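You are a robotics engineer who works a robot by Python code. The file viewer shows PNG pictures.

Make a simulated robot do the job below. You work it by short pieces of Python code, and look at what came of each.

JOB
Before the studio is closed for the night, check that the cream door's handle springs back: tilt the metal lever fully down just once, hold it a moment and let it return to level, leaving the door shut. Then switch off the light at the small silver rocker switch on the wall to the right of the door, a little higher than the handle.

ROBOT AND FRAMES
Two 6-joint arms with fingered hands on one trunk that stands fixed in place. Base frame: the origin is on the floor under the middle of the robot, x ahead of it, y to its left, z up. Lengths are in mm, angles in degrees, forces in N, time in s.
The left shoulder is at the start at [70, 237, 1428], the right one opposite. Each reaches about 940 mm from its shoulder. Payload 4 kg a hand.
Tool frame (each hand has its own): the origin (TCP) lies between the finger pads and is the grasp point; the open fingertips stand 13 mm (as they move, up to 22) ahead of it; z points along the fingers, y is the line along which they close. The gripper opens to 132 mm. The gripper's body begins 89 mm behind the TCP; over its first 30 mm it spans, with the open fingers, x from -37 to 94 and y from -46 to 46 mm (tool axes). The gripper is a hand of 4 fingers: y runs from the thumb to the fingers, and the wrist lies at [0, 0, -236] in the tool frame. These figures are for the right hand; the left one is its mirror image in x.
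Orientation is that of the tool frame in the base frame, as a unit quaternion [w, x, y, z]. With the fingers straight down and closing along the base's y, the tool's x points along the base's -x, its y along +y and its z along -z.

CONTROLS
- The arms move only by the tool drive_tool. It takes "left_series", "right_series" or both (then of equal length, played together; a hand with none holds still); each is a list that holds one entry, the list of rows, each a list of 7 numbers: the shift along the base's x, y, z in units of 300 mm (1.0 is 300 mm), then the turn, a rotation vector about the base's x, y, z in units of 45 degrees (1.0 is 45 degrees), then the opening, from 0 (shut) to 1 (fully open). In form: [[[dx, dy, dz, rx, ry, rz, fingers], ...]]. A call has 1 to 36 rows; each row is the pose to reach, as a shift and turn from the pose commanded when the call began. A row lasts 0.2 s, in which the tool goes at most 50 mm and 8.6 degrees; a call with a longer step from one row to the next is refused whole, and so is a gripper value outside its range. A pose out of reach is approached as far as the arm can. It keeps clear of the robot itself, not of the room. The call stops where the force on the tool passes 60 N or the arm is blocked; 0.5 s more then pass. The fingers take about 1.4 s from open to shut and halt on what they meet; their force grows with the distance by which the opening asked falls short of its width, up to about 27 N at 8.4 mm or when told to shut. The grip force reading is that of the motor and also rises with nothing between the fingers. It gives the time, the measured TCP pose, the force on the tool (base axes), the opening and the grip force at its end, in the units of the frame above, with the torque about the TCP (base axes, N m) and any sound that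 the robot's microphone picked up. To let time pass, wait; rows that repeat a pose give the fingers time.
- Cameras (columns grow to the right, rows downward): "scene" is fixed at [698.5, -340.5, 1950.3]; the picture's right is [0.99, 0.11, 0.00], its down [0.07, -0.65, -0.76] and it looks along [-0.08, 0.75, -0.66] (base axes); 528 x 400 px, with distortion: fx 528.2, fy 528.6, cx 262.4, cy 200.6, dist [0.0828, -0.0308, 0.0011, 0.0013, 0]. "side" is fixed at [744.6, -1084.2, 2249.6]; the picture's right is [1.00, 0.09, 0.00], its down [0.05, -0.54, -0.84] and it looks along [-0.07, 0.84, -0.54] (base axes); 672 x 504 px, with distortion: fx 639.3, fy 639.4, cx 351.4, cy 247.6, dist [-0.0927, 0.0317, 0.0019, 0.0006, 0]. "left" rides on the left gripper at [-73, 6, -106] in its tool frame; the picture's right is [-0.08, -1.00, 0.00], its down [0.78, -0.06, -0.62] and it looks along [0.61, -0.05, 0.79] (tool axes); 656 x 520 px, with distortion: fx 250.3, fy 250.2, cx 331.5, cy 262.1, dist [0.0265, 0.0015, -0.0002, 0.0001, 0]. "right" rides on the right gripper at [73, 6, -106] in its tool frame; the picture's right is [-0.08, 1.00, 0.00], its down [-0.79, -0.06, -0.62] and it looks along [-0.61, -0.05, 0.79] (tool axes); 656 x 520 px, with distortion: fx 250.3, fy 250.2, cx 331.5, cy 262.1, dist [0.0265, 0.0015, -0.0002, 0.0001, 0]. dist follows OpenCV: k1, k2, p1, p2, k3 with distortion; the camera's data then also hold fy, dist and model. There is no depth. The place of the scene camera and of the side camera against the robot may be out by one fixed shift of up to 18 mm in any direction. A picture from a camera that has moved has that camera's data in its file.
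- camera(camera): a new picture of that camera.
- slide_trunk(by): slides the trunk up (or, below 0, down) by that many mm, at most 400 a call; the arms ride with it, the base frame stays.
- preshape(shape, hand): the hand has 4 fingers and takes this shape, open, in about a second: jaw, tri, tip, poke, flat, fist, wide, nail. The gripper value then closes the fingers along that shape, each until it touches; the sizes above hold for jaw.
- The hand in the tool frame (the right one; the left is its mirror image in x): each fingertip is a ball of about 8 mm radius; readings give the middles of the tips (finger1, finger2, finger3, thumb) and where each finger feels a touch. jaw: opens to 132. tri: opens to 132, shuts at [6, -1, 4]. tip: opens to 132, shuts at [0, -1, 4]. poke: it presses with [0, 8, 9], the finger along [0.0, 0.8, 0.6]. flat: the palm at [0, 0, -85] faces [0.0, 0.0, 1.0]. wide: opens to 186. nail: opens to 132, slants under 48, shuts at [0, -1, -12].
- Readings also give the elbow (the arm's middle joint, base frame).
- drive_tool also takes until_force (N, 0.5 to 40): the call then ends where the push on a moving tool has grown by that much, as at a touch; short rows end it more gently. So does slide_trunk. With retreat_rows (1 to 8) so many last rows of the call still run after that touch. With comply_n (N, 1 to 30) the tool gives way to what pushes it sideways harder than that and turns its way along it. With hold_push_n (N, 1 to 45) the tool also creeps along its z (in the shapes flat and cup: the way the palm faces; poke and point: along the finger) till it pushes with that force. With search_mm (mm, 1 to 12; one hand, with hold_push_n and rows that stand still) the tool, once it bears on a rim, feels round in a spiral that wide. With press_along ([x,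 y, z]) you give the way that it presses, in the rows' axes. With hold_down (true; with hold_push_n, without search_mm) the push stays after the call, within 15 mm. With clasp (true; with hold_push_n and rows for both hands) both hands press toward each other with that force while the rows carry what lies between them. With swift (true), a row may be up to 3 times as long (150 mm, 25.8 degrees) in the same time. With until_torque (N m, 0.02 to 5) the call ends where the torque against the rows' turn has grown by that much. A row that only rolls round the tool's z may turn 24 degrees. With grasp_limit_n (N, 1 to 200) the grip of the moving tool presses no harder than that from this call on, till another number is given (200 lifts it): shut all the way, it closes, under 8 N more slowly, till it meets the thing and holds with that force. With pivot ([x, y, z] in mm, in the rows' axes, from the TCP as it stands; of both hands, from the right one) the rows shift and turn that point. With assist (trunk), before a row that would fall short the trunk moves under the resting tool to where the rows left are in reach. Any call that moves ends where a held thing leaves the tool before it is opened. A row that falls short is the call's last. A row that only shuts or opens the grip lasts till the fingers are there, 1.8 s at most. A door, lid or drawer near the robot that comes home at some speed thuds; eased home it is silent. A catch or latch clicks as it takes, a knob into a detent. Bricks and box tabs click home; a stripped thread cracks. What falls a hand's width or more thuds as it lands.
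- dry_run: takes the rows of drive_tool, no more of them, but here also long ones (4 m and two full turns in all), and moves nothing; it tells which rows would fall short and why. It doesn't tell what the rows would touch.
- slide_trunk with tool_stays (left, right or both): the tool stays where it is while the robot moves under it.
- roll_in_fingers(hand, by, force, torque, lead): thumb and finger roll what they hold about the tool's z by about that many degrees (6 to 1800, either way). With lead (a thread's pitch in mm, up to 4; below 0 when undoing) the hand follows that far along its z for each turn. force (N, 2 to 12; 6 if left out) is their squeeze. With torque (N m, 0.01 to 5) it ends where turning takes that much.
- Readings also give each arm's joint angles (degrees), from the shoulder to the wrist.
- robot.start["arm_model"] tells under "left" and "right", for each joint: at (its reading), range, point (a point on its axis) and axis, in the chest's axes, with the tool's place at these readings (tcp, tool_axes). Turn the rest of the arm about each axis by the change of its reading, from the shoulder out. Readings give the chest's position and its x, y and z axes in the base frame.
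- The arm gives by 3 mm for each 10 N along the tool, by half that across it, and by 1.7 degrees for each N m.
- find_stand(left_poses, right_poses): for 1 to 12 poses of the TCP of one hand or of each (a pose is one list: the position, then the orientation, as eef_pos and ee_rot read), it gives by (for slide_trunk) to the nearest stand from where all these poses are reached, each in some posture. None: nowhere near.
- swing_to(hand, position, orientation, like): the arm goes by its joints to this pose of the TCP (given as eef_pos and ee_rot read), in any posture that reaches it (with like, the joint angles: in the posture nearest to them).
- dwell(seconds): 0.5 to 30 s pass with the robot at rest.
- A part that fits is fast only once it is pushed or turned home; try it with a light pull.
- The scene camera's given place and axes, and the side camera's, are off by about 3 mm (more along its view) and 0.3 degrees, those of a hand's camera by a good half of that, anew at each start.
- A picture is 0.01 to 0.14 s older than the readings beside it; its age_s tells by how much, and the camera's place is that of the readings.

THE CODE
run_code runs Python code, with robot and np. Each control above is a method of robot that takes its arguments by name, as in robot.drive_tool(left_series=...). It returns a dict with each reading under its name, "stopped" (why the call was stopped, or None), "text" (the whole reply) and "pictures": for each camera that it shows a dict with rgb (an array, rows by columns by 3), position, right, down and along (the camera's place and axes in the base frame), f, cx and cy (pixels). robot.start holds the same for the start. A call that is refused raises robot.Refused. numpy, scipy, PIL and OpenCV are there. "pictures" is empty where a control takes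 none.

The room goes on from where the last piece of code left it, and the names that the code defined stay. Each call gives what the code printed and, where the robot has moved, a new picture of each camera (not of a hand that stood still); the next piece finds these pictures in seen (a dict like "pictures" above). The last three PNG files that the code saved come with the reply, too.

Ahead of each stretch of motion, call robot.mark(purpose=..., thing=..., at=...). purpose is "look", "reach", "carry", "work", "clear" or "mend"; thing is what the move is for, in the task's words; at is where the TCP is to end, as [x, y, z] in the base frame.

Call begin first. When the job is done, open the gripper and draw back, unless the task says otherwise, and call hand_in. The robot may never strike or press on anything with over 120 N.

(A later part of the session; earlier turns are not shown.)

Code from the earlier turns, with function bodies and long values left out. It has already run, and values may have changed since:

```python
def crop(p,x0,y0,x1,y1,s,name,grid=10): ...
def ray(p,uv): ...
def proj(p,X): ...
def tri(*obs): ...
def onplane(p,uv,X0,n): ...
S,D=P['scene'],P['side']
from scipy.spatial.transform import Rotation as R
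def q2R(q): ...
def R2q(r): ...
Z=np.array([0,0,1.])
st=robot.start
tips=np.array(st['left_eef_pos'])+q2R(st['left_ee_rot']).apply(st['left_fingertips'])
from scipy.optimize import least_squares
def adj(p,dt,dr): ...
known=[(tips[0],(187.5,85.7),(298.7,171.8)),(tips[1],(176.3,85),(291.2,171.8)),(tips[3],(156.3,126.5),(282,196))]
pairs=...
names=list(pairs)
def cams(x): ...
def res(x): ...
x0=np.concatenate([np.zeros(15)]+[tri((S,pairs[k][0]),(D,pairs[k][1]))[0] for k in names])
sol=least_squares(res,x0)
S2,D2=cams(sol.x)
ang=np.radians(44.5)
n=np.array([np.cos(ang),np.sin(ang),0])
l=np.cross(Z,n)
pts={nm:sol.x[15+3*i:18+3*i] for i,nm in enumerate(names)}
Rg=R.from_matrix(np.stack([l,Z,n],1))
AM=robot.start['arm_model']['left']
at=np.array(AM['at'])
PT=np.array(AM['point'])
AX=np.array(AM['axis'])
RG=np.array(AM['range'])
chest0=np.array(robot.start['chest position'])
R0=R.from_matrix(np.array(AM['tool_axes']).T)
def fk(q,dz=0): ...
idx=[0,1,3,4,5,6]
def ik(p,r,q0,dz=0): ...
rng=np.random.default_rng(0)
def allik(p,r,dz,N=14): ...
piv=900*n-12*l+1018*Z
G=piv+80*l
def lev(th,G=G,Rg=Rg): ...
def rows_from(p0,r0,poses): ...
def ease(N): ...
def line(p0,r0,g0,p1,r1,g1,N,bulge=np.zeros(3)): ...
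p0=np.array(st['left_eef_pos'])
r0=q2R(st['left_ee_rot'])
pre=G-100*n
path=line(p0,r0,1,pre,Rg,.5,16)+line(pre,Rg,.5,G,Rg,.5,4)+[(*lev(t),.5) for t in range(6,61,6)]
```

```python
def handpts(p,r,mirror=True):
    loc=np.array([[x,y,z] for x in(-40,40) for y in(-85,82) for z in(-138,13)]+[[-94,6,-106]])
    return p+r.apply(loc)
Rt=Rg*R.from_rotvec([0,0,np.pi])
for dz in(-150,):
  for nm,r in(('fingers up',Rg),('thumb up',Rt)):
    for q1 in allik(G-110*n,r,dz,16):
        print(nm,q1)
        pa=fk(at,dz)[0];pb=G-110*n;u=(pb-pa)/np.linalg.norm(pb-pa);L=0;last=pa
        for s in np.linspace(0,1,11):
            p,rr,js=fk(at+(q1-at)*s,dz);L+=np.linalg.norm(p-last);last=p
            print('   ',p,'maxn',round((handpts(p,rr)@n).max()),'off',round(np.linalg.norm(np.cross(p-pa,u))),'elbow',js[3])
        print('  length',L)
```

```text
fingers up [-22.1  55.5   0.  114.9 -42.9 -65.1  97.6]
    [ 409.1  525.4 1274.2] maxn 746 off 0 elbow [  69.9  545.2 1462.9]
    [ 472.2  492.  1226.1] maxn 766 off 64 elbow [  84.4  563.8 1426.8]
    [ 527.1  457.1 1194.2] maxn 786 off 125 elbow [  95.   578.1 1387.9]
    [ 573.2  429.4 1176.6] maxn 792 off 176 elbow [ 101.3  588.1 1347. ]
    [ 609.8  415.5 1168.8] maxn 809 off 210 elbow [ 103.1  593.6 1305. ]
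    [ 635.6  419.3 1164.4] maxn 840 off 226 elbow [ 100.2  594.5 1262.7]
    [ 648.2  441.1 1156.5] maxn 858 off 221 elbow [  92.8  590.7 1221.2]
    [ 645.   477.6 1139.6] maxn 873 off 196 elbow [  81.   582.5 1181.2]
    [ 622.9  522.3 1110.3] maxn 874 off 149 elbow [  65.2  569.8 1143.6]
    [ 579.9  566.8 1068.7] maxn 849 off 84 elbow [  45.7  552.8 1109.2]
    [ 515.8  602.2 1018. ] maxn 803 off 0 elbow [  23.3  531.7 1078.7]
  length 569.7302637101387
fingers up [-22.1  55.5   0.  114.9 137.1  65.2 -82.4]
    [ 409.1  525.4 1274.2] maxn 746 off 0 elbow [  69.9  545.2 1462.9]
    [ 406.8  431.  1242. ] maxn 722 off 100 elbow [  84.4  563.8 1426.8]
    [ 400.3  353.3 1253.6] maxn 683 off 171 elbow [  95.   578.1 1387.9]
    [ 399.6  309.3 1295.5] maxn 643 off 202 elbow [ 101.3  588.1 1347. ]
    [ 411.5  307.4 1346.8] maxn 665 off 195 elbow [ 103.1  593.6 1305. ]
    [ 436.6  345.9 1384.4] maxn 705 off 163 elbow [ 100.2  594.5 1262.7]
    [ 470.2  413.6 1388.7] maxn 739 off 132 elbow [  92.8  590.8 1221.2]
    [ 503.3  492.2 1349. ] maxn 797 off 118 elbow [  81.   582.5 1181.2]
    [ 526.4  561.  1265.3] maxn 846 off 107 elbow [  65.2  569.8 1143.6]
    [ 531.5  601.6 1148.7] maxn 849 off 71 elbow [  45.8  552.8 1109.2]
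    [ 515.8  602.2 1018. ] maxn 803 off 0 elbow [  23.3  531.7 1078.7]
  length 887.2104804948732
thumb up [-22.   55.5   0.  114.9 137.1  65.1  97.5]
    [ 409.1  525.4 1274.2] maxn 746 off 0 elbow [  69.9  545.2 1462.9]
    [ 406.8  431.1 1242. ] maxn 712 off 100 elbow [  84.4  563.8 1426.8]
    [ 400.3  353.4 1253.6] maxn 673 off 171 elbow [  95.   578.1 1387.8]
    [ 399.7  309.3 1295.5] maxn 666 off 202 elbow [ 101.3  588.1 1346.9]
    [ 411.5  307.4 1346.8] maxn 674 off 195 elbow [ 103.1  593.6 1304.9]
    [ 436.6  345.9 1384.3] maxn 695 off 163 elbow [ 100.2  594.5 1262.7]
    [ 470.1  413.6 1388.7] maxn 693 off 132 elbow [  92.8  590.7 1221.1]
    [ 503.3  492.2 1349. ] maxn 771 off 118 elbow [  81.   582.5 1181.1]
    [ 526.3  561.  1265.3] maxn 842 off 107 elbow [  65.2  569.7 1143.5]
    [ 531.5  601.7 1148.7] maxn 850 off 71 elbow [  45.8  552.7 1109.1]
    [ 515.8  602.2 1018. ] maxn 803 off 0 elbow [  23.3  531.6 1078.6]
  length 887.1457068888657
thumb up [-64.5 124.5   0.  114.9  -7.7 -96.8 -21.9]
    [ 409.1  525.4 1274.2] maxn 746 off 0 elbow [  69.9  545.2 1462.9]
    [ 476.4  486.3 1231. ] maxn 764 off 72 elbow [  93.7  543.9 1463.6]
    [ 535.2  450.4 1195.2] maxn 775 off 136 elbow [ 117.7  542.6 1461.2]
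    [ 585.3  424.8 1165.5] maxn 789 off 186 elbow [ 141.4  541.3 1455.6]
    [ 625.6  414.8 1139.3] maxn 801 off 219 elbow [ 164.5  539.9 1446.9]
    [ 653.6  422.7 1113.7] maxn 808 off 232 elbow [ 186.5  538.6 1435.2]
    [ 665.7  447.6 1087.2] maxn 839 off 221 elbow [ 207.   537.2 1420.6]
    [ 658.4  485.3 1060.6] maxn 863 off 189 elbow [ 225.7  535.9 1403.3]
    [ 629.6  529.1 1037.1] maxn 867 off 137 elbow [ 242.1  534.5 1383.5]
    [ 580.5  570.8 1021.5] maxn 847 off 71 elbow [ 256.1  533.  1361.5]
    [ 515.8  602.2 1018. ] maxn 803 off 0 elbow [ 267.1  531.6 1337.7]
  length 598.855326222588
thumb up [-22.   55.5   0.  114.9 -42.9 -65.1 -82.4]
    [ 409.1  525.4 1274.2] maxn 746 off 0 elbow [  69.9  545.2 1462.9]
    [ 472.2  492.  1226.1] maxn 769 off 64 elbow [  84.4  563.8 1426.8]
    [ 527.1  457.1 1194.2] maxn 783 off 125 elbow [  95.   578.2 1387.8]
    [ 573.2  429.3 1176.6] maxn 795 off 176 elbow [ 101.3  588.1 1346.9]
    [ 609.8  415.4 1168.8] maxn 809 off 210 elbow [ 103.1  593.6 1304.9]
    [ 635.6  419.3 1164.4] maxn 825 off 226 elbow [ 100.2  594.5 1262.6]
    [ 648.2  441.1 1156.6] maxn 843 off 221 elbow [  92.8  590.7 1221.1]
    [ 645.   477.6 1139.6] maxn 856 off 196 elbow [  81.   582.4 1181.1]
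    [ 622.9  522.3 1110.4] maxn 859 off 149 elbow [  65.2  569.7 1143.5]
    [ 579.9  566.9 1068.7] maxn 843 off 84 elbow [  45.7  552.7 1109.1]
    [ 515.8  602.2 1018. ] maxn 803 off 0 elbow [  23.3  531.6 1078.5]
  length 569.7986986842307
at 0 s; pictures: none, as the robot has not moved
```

```python
qA=np.array([-22.1,55.5,0,114.9,-42.9,-65.1,97.6])
for back in(110,140):
 for h in(120,170,220):
  for pitch in(0,15,30):
    r=R.from_rotvec(l*np.radians(pitch))*Rg
    pb=G-back*n+h*Z
    q1,e=ik(pb,r,qA,0)
    pa=fk(at)[0];u=(pb-pa)/np.linalg.norm(pb-pa);L=0;last=pa;mx=0;off=0
    for s in np.linspace(0,1,15):
        p,rr,js=fk(at+(q1-at)*s);L+=np.linalg.norm(p-last);last=p
        mx=max(mx,(handpts(p,rr)@n).max());off=max(off,np.linalg.norm(np.cross(p-pa,u)))
    print(back,h,pitch,r.apply([0,0,1]),q1,round(e,1),'L',round(L),'maxn',round(mx),'off',round(off))
```

```text
110 120 0 [ 0.7  0.7 -0. ] [-20.7  49.    0.  111.  -48.3 -60.4  97.3] 0.0 L 574 maxn 882 off 220
110 120 15 [ 0.7  0.7 -0.3] [-22.8  63.6   0.  117.2 -20.7 -67.5  93.7] 0.0 L 616 maxn 877 off 237
110 120 30 [ 0.6  0.6 -0.5] [-29.9  90.    0.  118.6   7.8 -66.6 107.5] 0.6 L 637 maxn 869 off 245
110 170 0 [ 0.7  0.7 -0. ] [-23.2  60.8   0.  117.3 -39.1 -68.6  98.9] 0.0 L 570 maxn 872 off 230
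110 170 15 [ 0.7  0.7 -0.3] [-32.4  90.    0.  122.   -9.  -75.7 114.6] 2.8 L 597 maxn 863 off 243
110 170 30 [ 0.6  0.6 -0.5] [-22.1  90.    0.  120.7  14.3 -71.8 100.7] 16.9 L 644 maxn 875 off 255
110 220 0 [ 0.7  0.7 -0. ] [-32.8  87.    0.  122.6 -25.2 -82.  115.9] 0.0 L 567 maxn 864 off 239
110 220 15 [ 0.7  0.7 -0.3] [-24.6  90.    0.  124.3  -3.1 -79.3 107.7] 19.7 L 600 maxn 865 off 254
110 220 30 [ 0.6  0.6 -0.5] [-13.3  90.    0.  122.2  21.2 -76.7  93.6] 27.9 L 657 maxn 879 off 265
140 120 0 [ 0.7  0.7 -0. ] [-24.5  48.6   0.  115.6 -49.9 -63.7  97.3] 0.0 L 573 maxn 858 off 226
140 120 15 [ 0.7  0.7 -0.3] [-27.3  65.5   0.  122.1 -22.2 -71.9  97. ] 0.0 L 611 maxn 853 off 242
140 120 30 [ 0.6  0.6 -0.5] [-31.8  90.    0.  123.4   6.  -71.8 109.8] 6.6 L 635 maxn 848 off 251
140 170 0 [ 0.7  0.7 -0. ] [-27.4  61.8   0.  122.1 -40.4 -73.1 100. ] 0.0 L 570 maxn 848 off 236
140 170 15 [ 0.7  0.7 -0.3] [-34.5  90.    0.  126.7 -10.4 -81.1 115.6] 7.1 L 597 maxn 843 off 250
140 170 30 [ 0.6  0.6 -0.5] [-23.6  90.    0.  125.8  12.7 -77.2 103.3] 23.0 L 640 maxn 853 off 262
140 220 0 [ 0.7  0.7 -0. ] [-36.8  90.    0.  127.2 -25.3 -88.6 118.5] 3.5 L 568 maxn 844 off 245
140 220 15 [ 0.7  0.7 -0.3] [-26.4  90.    0.  129.4  -4.3 -84.9 108.8] 24.1 L 600 maxn 844 off 261
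140 220 30 [ 0.6  0.6 -0.5] [-14.3  90.    0.  127.5  19.9 -82.2  96.4] 34.1 L 653 maxn 858 off 271
at 0 s; pictures: none, as the robot has not moved
```

```python
pb=G-130*n+150*Z
q1,e=ik(pb,Rg,qA,0);print(q1,e)
robot.mark(purpose="reach",thing="door's metal lever",at=[float(v) for v in pb])
try:
    r=robot.swing_to(hand="left",position=[float(v) for v in pb],orientation=R2q(Rg),like=[float(v) for v in q1]);print(r['text'])
except robot.Refused as ex: print('refused',ex)
```

```text
[-24.8  55.8   0.  118.1 -43.8 -67.8  98. ] 6.713609694384177e-13
clock: 5.3
left_eef_pos: [501.2, 589.0, 1168.7]
left_ee_rot: [0.272, 0.273, 0.654, 0.651]
left_contact_force: [0.6, 0.5, 0.4]
left_wrist_torque: [-0.04, -0.04, -0.02]
left_width: 131.9
left_finger_force: 0.0
left_shape: jaw
left_fingertips: [[-23.4, 74.2, 3.7], [-0.1, 74.0, 4.5], [23.4, 73.9, 5.3], [0.2, -76.0, 4.5]]
left_joint angles: [-24.4, 55.5, 0.0, 118.1, -43.6, -67.8, 97.5]
left_elbow: [16.4, 530.5, 1232.7]
right_eef_pos: [697.9, -236.1, 1112.7]
right_ee_rot: [0.0, 0.0, 1.0, -0.001]
right_contact_force: [-0.5, 0.6, -0.7]
right_wrist_torque: [-0.02, 0.04, 0.01]
right_width: 131.8
right_finger_force: 0.0
right_shape: jaw
right_fingertips: [[22.8, 73.7, 4.5], [-0.5, 74.4, 5.0], [-22.6, 73.8, 4.7], [0.1, -75.2, 4.6]]
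right_joint angles: [52.7, 0.0, 0.0, 61.5, 0.0, -114.2, -90.0]
right_elbow: [372.6, -237.7, 1236.7]
trunk travel left (down, up): [-911.0, 29.0]
chest position: [-0.2, -0.2, 1428.1]
chest axes: [[1.0, 0.0, -0.0003], [0.0, 1.0, 0.0], [0.0003, 0.0, 1.0]]
at 5 s; pictures: scene, left, side
```

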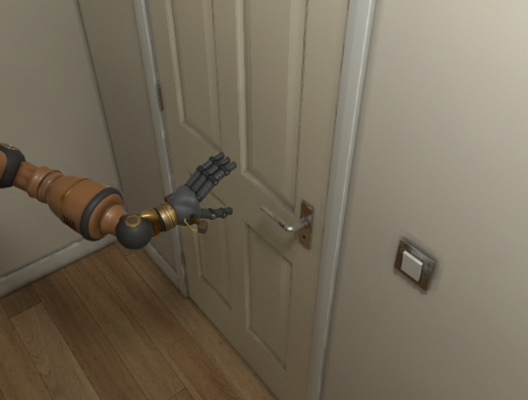

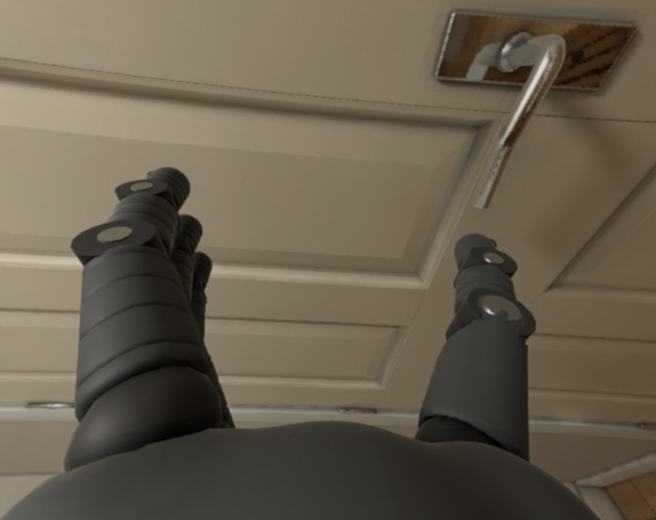

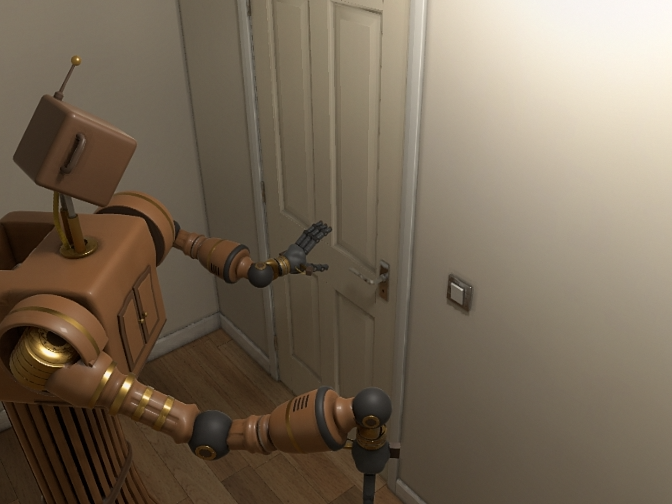

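```python
H1=seen['left'];S1=seen['scene'];D1=seen['side'];rA=r
robot.mark(purpose="reach",thing="door's metal lever",at=[501,589,1018])
r=robot.slide_trunk(by=-150);print(r['text'])
crop(H1,420,0,650,225,4,'a.png',grid=20)
```

```text
clock: 7.7
left_eef_pos: [501.7, 588.1, 1018.3]
left_ee_rot: [0.271, 0.274, 0.654, 0.651]
left_contact_force: [-0.2, -0.2, -0.3]
left_wrist_torque: [-0.02, -0.02, 0.02]
left_width: 131.9
left_finger_force: 0.0
left_shape: jaw
left_fingertips: [[-23.4, 74.2, 3.7], [-0.1, 74.0, 4.5], [23.4, 73.9, 5.3], [0.2, -76.0, 4.5]]
left_joint angles: [-24.5, 55.3, 0.0, 118.0, -43.8, -67.7, 97.5]
left_elbow: [13.2, 533.3, 1082.6]
right_eef_pos: [698.4, -238.0, 962.3]
right_ee_rot: [0.0, 0.0, 1.0, -0.001]
right_contact_force: [0.2, -0.6, -0.2]
right_wrist_torque: [0.0, -0.04, -0.03]
right_width: 131.8
right_finger_force: 0.1
right_shape: jaw
right_fingertips: [[22.8, 73.7, 4.5], [-0.5, 74.4, 5.0], [-22.6, 73.8, 4.7], [0.1, -75.2, 4.6]]
right_joint angles: [52.8, 0.0, 0.0, 61.2, 0.0, -114.0, -90.0]
right_elbow: [372.7, -237.9, 1088.6]
trunk travel left (down, up): [-761.0, 179.0]
chest position: [0.5, 1.0, 1279.2]
chest axes: [[1.0, 0.0, 0.0001], [0.0, 1.0, 0.0001], [-0.0001, -0.0001, 1.0]]
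at 8 s; pictures: scene, right, left, side, a.png
```

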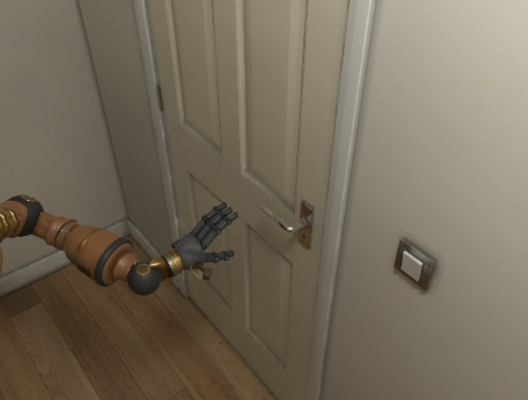

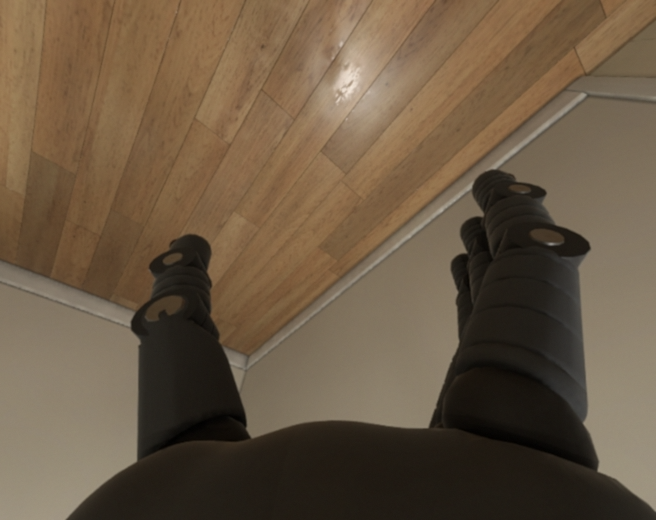

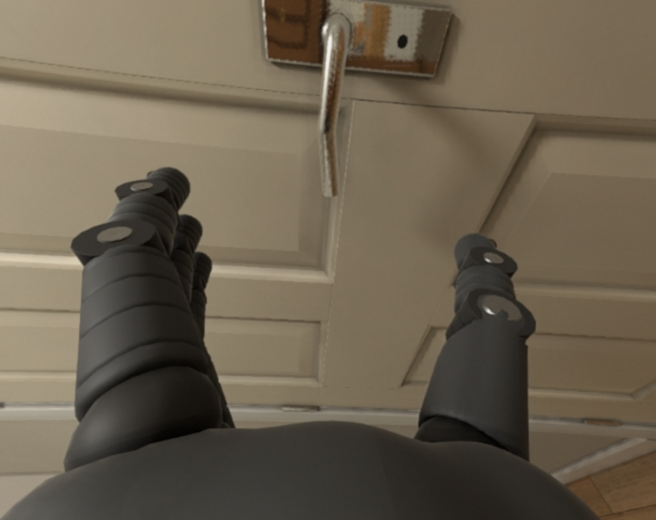

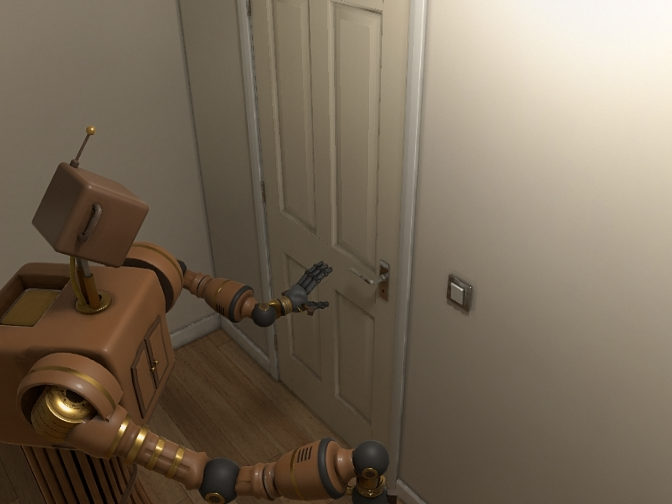

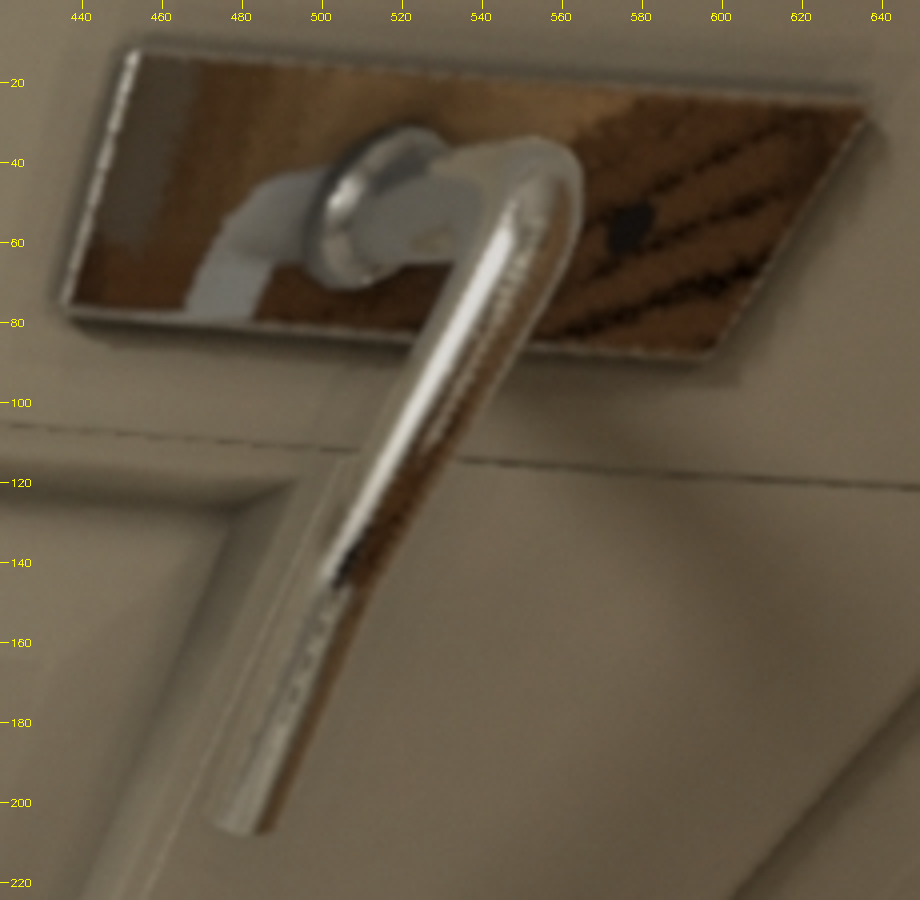

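```python
H2=seen['left'];S3=seen['scene'];D3=seen['side'];rB=r
crop(H2,245,0,475,225,4,'a.png',grid=20)
crop(S3,160,185,320,295,6,'b.png',grid=20)
crop(S1,160,135,320,255,6,'c.png',grid=20)
```

```text
at 8 s; pictures: a.png, b.png, c.png
```

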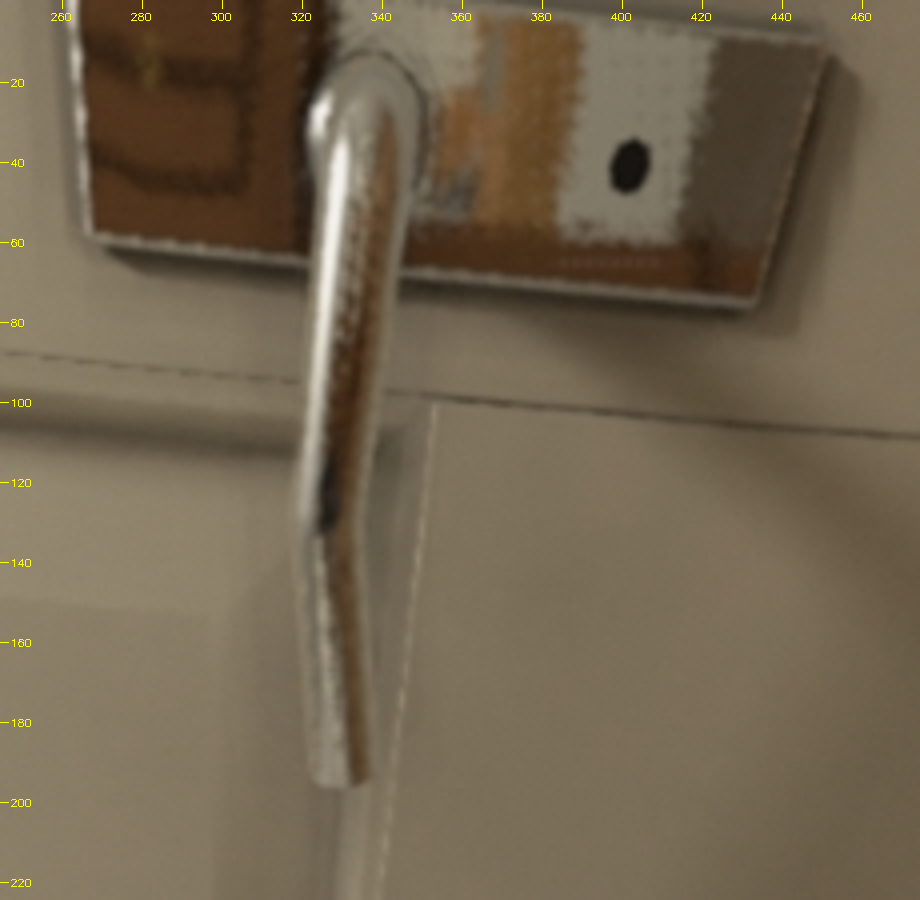

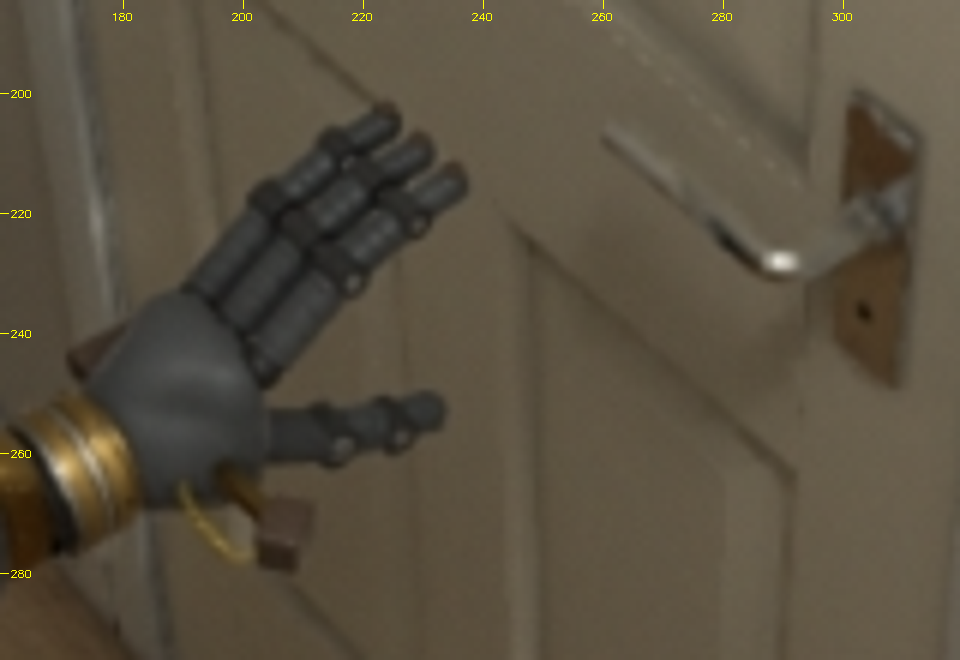

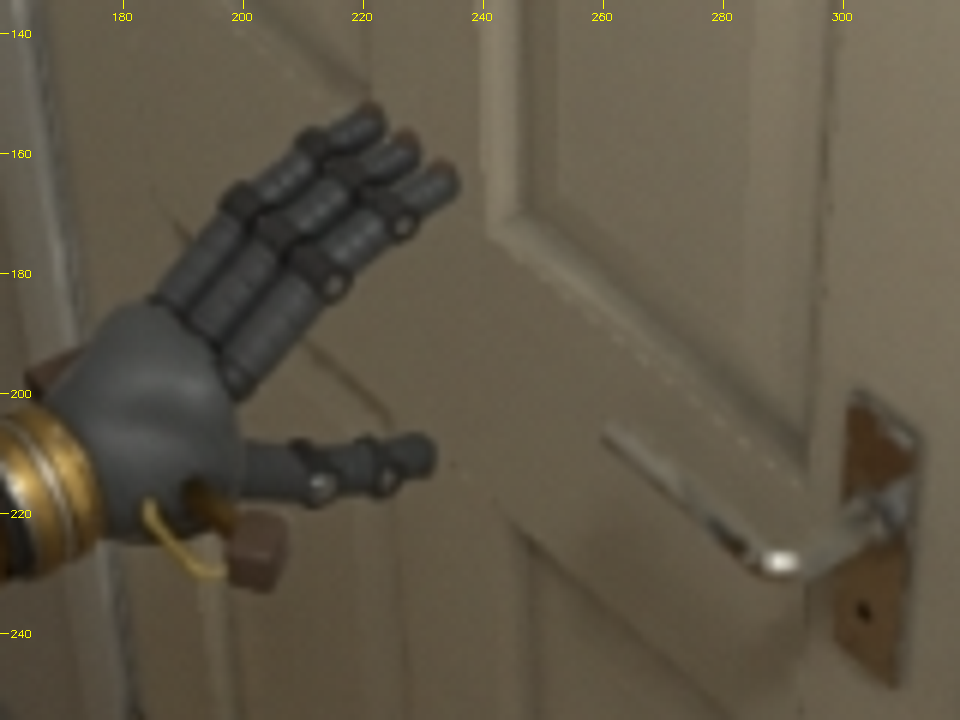

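```python
def nlz(X): return np.array([X@n,X@l,X[2]])
hp={'key':((577,56.5),(402,41)),'pl_tl':((436,77),(267.5,58.5)),'pl_bl':((597.5,88),(433,76)),'pl_br':((636,26.5),(450,10.5)),'tip':((480,205.5),(329.5,194)),'kink':((505,145),(326.3,132)),'bend':((552,48),(338,30)),'collar':((514,51),(336.5,32)),
'panelc':((430,288),(334,281)),'panel2':((386,388),(322,388)),'lowp':((546,291),(403,386))}
for k,(a,b) in hp.items():
    X,e=tri((H1,a),(H2,b));print(k,X,nlz(X),e)
    if k in('key','tip','bend'):
        X,e=tri((H1,a),(H2,b),(S2,pairs[k][0]));print('    with scene',nlz(X),e)
# door direction from the horizontal lines in H2 and H1
X,e=tri((H1,(418,276)),(H2,(327,270)));print(nlz(X),e)
X,e=tri((H1,(357,410)),(H2,(300,408)));print('hinge',nlz(X),e)
X,e=tri((H1,(493,119)),(H2,(353.5,99)));print('panel corner',nlz(X),e)
for rr,SS,obs in((rA,S2,[(233,165.5),(226.5,160.3),(220.7,155.3),(229,210.3)]),(rB,S2,[(234.5,215.3),(228.5,210),(223.3,205),(230.5,253)])):
    t=np.array(rr['left_eef_pos'])+q2R(rr['left_ee_rot']).apply(rr['left_fingertips']);print(proj(SS,t)-obs)
```

```text
key [689.4 646.9 965.8] [945.2 -21.8 965.8] [0.4, 0.4]
    with scene [945.8 -20.8 967. ] [1.4, 2.0, 3.3]
pl_tl [ 676.5  661.8 1078.7] [ 946.3   -2.1 1078.7] [0.5, 0.5]
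pl_bl [675.9 661.8 932. ] [945.9  -1.7 932. ] [0.0, 0.0]
pl_br [703.3 633.6 932.8] [945.7 -41.1 932.8] [0.7, 0.7]
tip [ 573.4  694.9 1017.7] [ 896.    93.8 1017.7] [0.2, 0.2]
    with scene [ 895.6   94.9 1018.8] [1.4, 1.8, 3.2]
kink [ 609.1  652.9 1024.3] [ 892.1   38.7 1024.3] [0.5, 0.5]
bend [ 656.6  614.5 1020.2] [ 899.   -21.9 1020.2] [0.3, 0.3]
    with scene [ 897.9  -20.  1022.7] [2.5, 2.9, 5.2]
collar [ 689.3  645.3 1020.7] [ 943.9  -22.9 1020.7] [0.7, 0.7]
panelc [496.8 844.4 999.6] [946.2 254.  999.6] [0.7, 0.7]
panel2 [ 266.5 1073.  1000.3] [ 942.2  578.5 1000.3] [3.2, 3.2]
lowp [459.7 616.9 994.7] [760.3 117.8 994.7] [38.3, 38.3]
[ 973.4  254.9 1010.5] [0.1, 0.1]
hinge [ 945.5  703.  1050.9] [0.5, 0.5]
panel corner [969.8  25.8 998.8] [3.5, 3.5]
[[-1.5  0.6]
 [-0.8  0.7]
 [-0.8  0.7]
 [-0.8  0.7]]
[[-0.3  1.3]
 [ 0.2  1.3]
 [ 0.1  1.1]
 [ 0.2  1.1]]
at 8 s; pictures: none, as the robot has not moved
```

```python
piv=894*n-22*l+1020.5*Z
B=894*n+57*l+1022.2*Z
Rc=R.from_rotvec(-n*np.radians(3))*Rg
Gc=B+Rc.apply([0,-(30-7),5])
def lev(th,bias=0):
    rr=R.from_rotvec(-n*np.radians(th)); return piv+rr.apply(Gc-piv)+bias*n,rr*Rc
g0=60/132
pc=np.array(r['left_eef_pos']);rc=q2R(r['left_ee_rot'])
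p1,r1=lev(-5)
path=line(pc,rc,1,p1,r1,g0,7,bulge=4*Z)
full=path+[(*lev(t),g0) for t in range(0,61,5)]
print(p1,nlz(p1))
print(robot.dry_run(left_series=[rows_from(pc,rc,full)])['text'])
robot.mark(purpose="reach",thing="door's metal lever",at=[float(v) for v in p1])
r=robot.drive_tool(left_series=[rows_from(pc,rc,path)])
def show(r):
    print('\n'.join(x for x in r['text'].split('\n') if not x.startswith(('right_','chest'))))
    print('stopped',r['stopped'],'nlz',nlz(np.array(r['left_eef_pos'])),'F nlz',nlz(np.array(r['left_contact_force'])),'F tool',q2R(r['left_ee_rot']).inv().apply(r['left_contact_force']))
show(r)
```

```text
[ 601.   671.  1006.1] [ 899.    57.4 1006.1]
every row is in reach
left fingertips at the last pose, as now bent (base frame): [[606.0, 672.0, 996.0], [599.0, 679.0, 976.0], [592.0, 687.0, 955.0], [693.0, 584.0, 908.0]]
clock: 9.7
left_eef_pos: [601.3, 669.4, 1005.2]
left_ee_rot: [0.266, 0.282, 0.645, 0.658]
left_contact_force: [-0.5, 0.4, -0.7]
left_wrist_torque: [0.02, -0.01, 0.01]
left_width: 57.5
left_finger_force: 0.1
left_shape: jaw
left_fingertips: [[-23.7, 36.1, 4.7], [-0.2, 35.1, 4.1], [23.3, 36.1, 4.8], [0.5, -38.7, 3.2]]
left_joint angles: [-2.6, 45.9, 0.0, 92.7, -45.5, -46.4, 89.8]
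left_elbow: [91.5, 494.3, 1030.2]
left joints allow a turn about the tool's z of: [260.0, -80.0]
trunk travel left (down, up): [-761.0, 179.0]
stopped None nlz [ 898.1   56.  1005.2] F nlz [-0.1  0.6 -0.7] F tool [ 0.6 -0.7 -0.1]
at 10 s; pictures: scene, left, side
```

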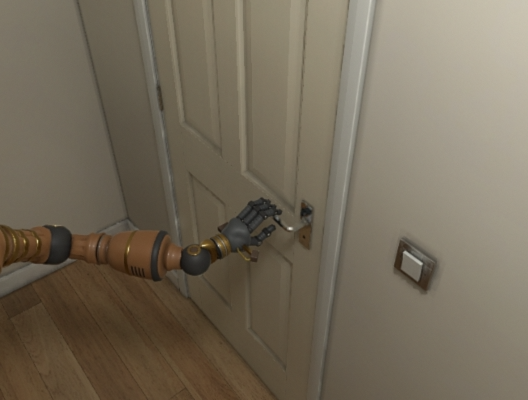

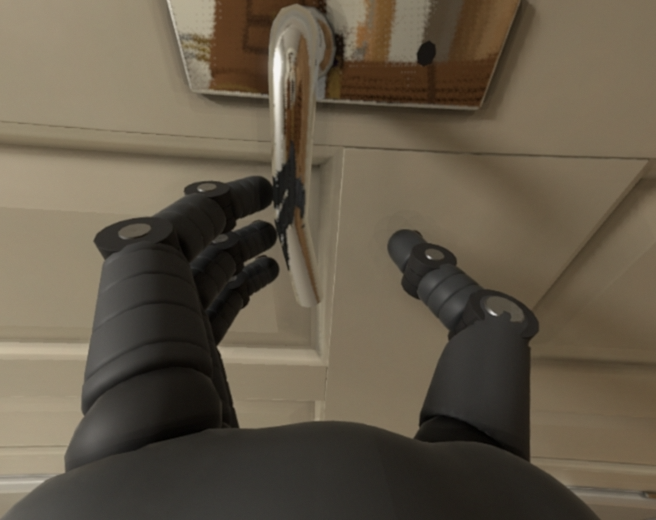

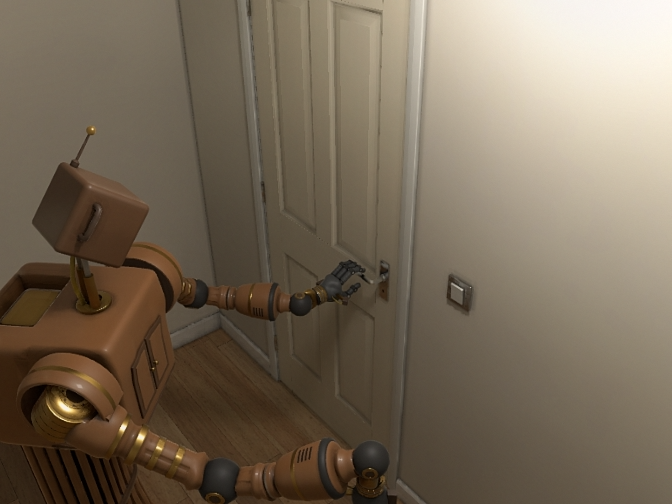

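```python
H3=seen['left'];rC=r
def tool_on_x(p,rr,uv,x):
    Rr=q2R(rr['left_ee_rot']);pp=np.array(rr['left_eef_pos'])
    return Rr.inv().apply(onplane(p,uv,pp+Rr.apply([x,0,0]),Rr.apply([1,0,0]))-pp)
for xx in(-32,-34):
  print('open',[tool_on_x(H2,rB,uv,x) for uv,x in(((114,234),xx),((141,187),xx),((170,186),-23.5))])
  print('now ',[tool_on_x(H3,rC,uv,x) for uv,x in(((132,231),xx),((205,187),xx),((256,193),-23.5))])
for k,uv in(('key',(426,53)),('pl_tl',(191,90)),('pl_bl',(480,107)),('tip',(307,301)),('kink',(290,222))):
    X,e=tri((H1,hp[k][0]),(H2,hp[k][1]),(H3,uv));print(k,nlz(X),e,q2R(r['left_ee_rot']).inv().apply(X-r['left_eef_pos']))
crop(H3,80,0,400,330,3,'a.png',grid=20)
crop(seen['scene'],220,185,320,265,9,'b.png',grid=20)
```

```text
open [array([-32. ,  60.1, -48.6]), array([-32. ,  70.8, -18.1]), array([-23.5,  74.4,   4.2])]
now  [array([-32. ,  57.5, -46.1]), array([-32. ,  51.1, -13.1]), array([-23.5,  37.1,   4.3])]
open [array([-34. ,  57.3, -51.5]), array([-34. ,  67.5, -22.4]), array([-23.5,  74.4,   4.2])]
now  [array([-34. ,  54.9, -49.1]), array([-34. ,  48.8, -17.7]), array([-23.5,  37.1,   4.3])]
key [944.8 -21.7 966.1] [0.3, 0.6, 0.3] [-78.7 -37.3  46.6]
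pl_tl [ 945.    -2.1 1078.9] [0.5, 0.8, 0.4] [-55.9  75.   47.7]
pl_bl [945.9  -1.7 932.1] [0.1, 0.1, 0.2] [-59.6 -71.9  47.4]
tip [ 894.7   93.3 1018.2] [0.3, 0.6, 0.4] [37.7 12.  -3.4]
kink [ 890.7   38.7 1024.8] [0.8, 0.6, 0.5] [-16.8  20.1  -7.2]
at 10 s; pictures: a.png, b.png
```

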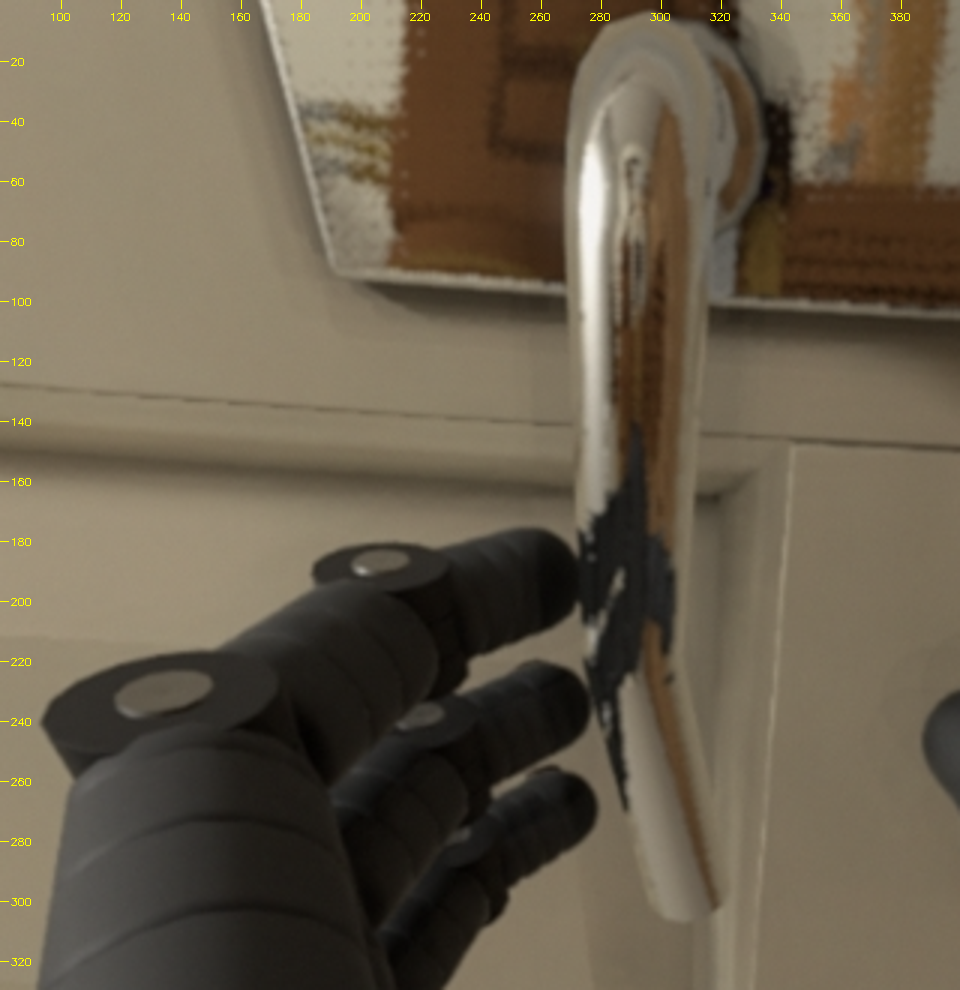

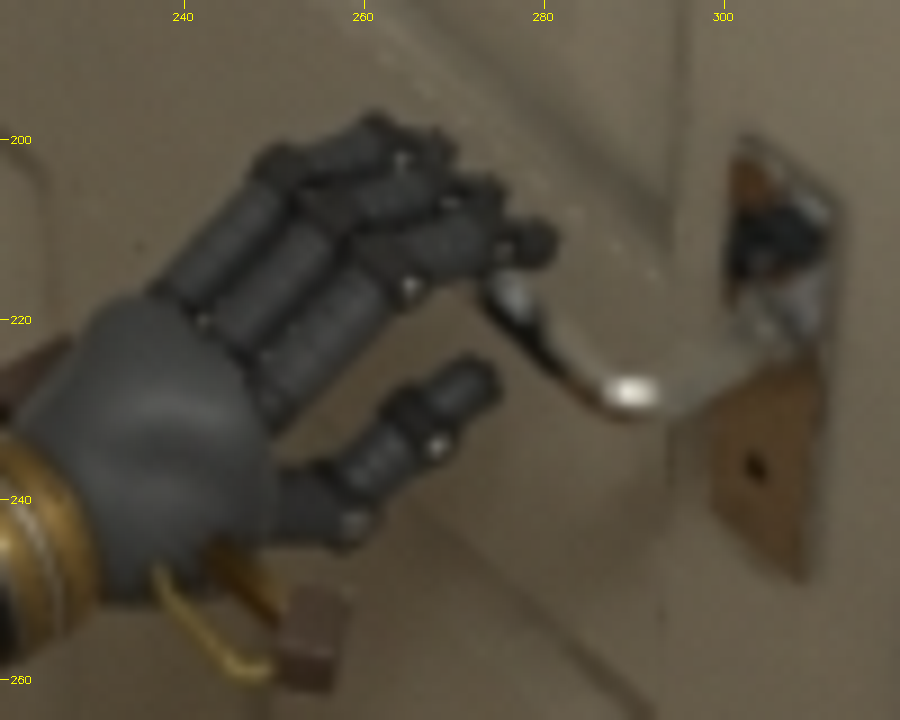

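```python
g1=104/132
Gc=B+Rc.apply([0,-45,4])
pc=np.array(r['left_eef_pos']);rc=q2R(r['left_ee_rot'])
pa,ra=lev(-3)
path=[(pc+(pa-pc)*s,R.from_rotvec((ra*rc.inv()).as_rotvec()*s)*rc,g1) for s in(0.2,0.45,0.72,1)]
path+=[(*lev(t,bias=min(1,t/20)),g1) for t in np.arange(0,27.1,3)]
print(robot.dry_run(left_series=[rows_from(pc,rc,path+[(*lev(t,1),g1) for t in range(30,66,5)])])['text'])
robot.mark(purpose="work",thing="door's metal lever",at=[float(v) for v in path[-1][0]])
r=robot.drive_tool(left_series=[rows_from(pc,rc,path)],until_force=24);show(r)
def handangle(r):
    return -np.degrees((q2R(r['left_ee_rot'])*Rc.inv()).as_rotvec()@n)
def tipsw(r): return np.array(r['left_eef_pos'])+q2R(r['left_ee_rot']).apply(r['left_fingertips'])
print(handangle(r),[nlz(t) for t in tipsw(r)])
```

```text
every row is in reach
left fingertips at the last pose, as now bent (base frame): [[647.0, 632.0, 968.0], [641.0, 639.0, 947.0], [635.0, 645.0, 926.0], [688.0, 588.0, 919.0]]
clock: 13.2
left_eef_pos: [622.1, 650.5, 949.2]
left_ee_rot: [0.43, 0.097, 0.701, 0.56]
left_contact_force: [-0.8, 0.6, 2.8]
left_wrist_torque: [0.01, 0.03, -0.01]
left_width: 104.4
left_finger_force: 0.0
left_shape: jaw
left_fingertips: [[-23.2, 60.5, 5.0], [-0.3, 59.3, 4.2], [22.6, 59.8, 5.3], [0.5, -61.4, 3.2]]
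left_touch: [[-20.9, 55.0, -4.0], [0.0, 54.7, -2.7], [23.0, 54.0, -0.1], -]
left_joint angles: [2.8, 35.4, 0.0, 83.4, -57.5, -40.8, 123.4]
left_elbow: [114.7, 446.3, 989.5]
left joints allow a turn about the tool's z of: [290.0, -50.0]
trunk travel left (down, up): [-761.0, 179.0]
stopped None nlz [899.7  27.9 949.2] F nlz [-0.2  1.   2.8] F tool [-0.5  2.9 -0.2]
26.64100930186931 [array([ 904.8,   37.7, 1013.2]), array([ 903.9,   57. , 1000.9]), array([905. ,  77.2, 990. ]), array([902.8,  -2. , 895.6])]
at 13 s; pictures: scene, left, side
```

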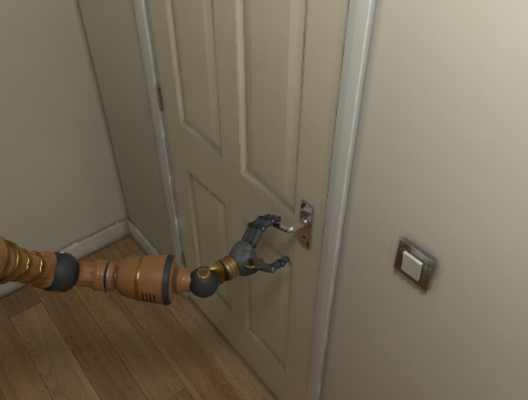

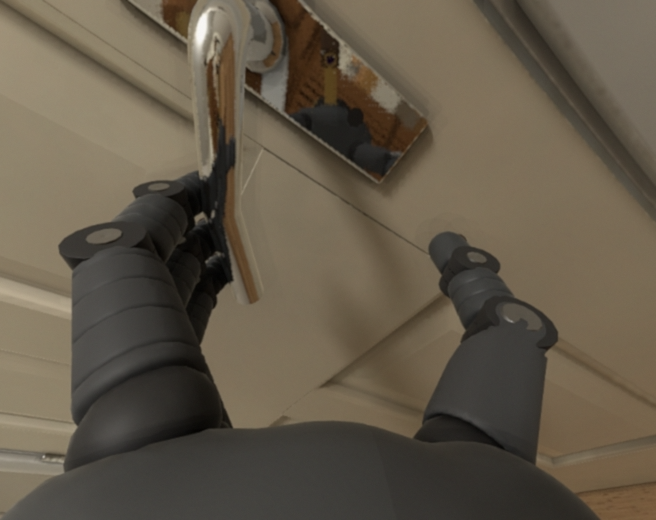

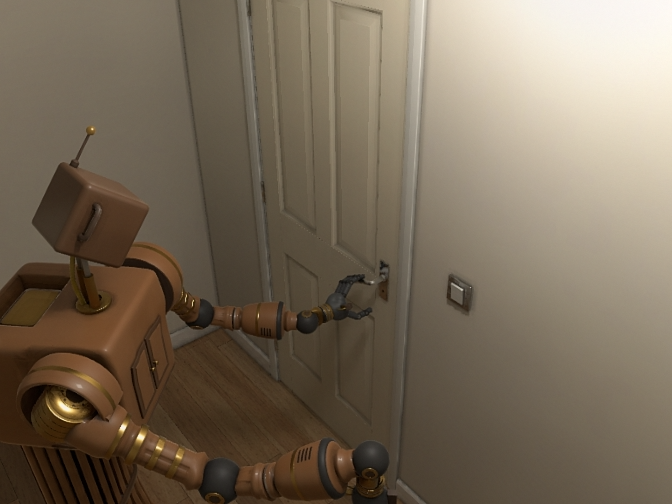

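```python
H4=seen['left'];rD=r
pc,rc=lev(27,1)
path=[(*lev(t,1),g1) for t in np.arange(29,67.1,2)]
robot.mark(purpose="work",thing="door's metal lever",at=[float(v) for v in lev(45,1)[0]])
r=robot.drive_tool(left_series=[rows_from(pc,rc,path)],until_force=8);show(r)
print(handangle(r),[nlz(t) for t in tipsw(r)])
```

```text
clock: 16.1
left_eef_pos: [640.7, 632.9, 940.5]
left_ee_rot: [0.524, -0.027, 0.704, 0.478]
left_contact_force: [-4.0, 4.2, 5.2]
left_wrist_torque: [0.02, 0.12, -0.06]
left_width: 105.3
left_finger_force: 0.0
left_shape: jaw
left_fingertips: [[-23.2, 60.5, 5.0], [-0.3, 59.3, 4.2], [23.1, 61.5, 5.0], [0.5, -61.4, 3.2]]
left_touch: [-, [0.7, 56.3, -3.3], [22.4, 57.3, -2.0], -]
left_joint angles: [6.5, 31.0, 0.0, 79.9, -62.4, -39.6, 143.7]
left_elbow: [136.5, 421.6, 976.9]
left joints allow a turn about the tool's z of: [310.0, -30.0]
trunk travel left (down, up): [-762.0, 178.0]
stopped in row 12 (left hand): the force on the tool changed by as much as was asked; the commanded pose now lies on the row's line, as far along as the tool got
stopped stopped in row 12 (left hand): the force on the tool changed by as much as was asked; the commanded pose now lies on the row's line, as far along as the tool got nlz [900.6   2.3 940.5] F nlz [0.1 5.8 5.2] F tool [-0.2  7.8  0.1]
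46.824432836788006 [array([905.2,  33.6, 997.3]), array([904.5,  47.5, 979. ]), array([905.4,  64.2, 962.6]), array([904.1, -44.2, 900.5])]
at 16 s; pictures: scene, left, side
```

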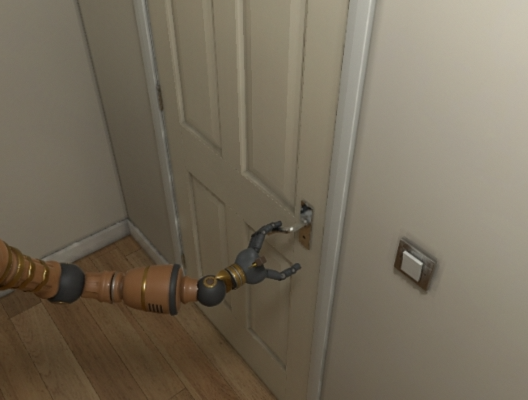

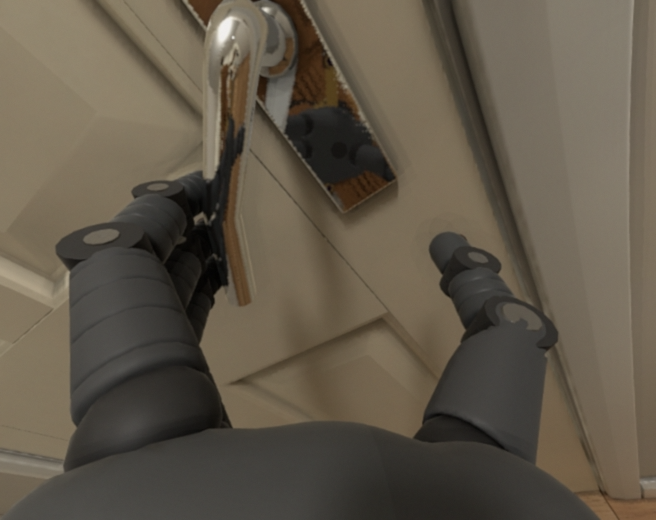

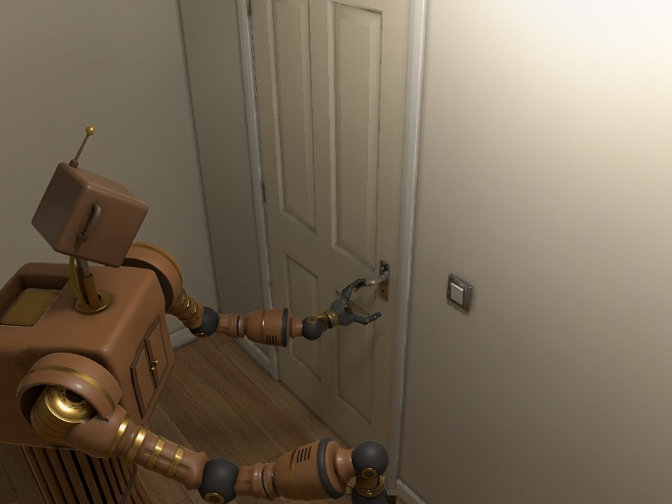

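```python
H5=seen['left'];rE=r
def levang(p,uv):
    X=nlz(onplane(p,uv,895*n,n)); return X,np.degrees(np.arctan2(1020.5-X[2],X[1]+22))-1.2
print(levang(H3,(307,301)),levang(H4,(247,300)),levang(H5,(241,302)))
th=handangle(r)+0.6
pc,rc=lev(th,1)
path=[(*lev(th+d,1),g1) for d in(0.8,1.6,2.4,3.0)]
robot.mark(purpose="work",thing="door's metal lever",at=[float(v) for v in path[-1][0]])
r=robot.drive_tool(left_series=[rows_from(pc,rc,path)],until_force=9)
print(r['stopped'],r['left_contact_force'])
r=robot.dwell(seconds=1.0);show(r);print(handangle(r))
H6=robot.camera(camera='left')['pictures']['left']
crop(H5,180,200,300,330,6,'a.png',grid=20);crop(H6,180,200,300,330,6,'b.png',grid=20)
```

```text
(array([ 895. ,   94.2, 1018.5]), np.float64(-0.21760841083874283)) (array([895. ,  85.5, 968.9]), np.float64(24.434756936210437)) (array([895. ,  64.9, 942.6]), np.float64(40.66815732269766))
None [-6.4, 7.7, 8.8]
clock: 18.4
left_eef_pos: [641.4, 633.7, 940.6]
left_ee_rot: [0.534, -0.043, 0.703, 0.467]
left_contact_force: [-7.4, 8.8, 11.1]
left_mean force: [-6.91, 8.35, 10.72]
left_wrist_torque: [0.21, 0.25, -0.08]
left_width: 104.9
left_finger_force: 0.1
left_shape: jaw
left_fingertips: [[-23.2, 60.5, 5.0], [-0.6, 60.2, 5.2], [22.6, 62.4, 5.4], [0.5, -61.4, 3.2]]
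left_touch: [-, [1.5, 57.1, -4.8], [24.1, 58.4, -1.6], -]
left_joint angles: [6.9, 30.7, 0.0, 79.7, -62.4, -39.6, 145.6]
left_elbow: [136.6, 417.7, 979.2]
trunk travel left (down, up): [-762.0, 178.0]
stopped None nlz [901.6   2.4 940.6] F nlz [ 0.9 11.5 11.1] F tool [-1.8 15.9  1. ]
49.32861780569044
at 18 s; pictures: scene, side, a.png, b.png
```

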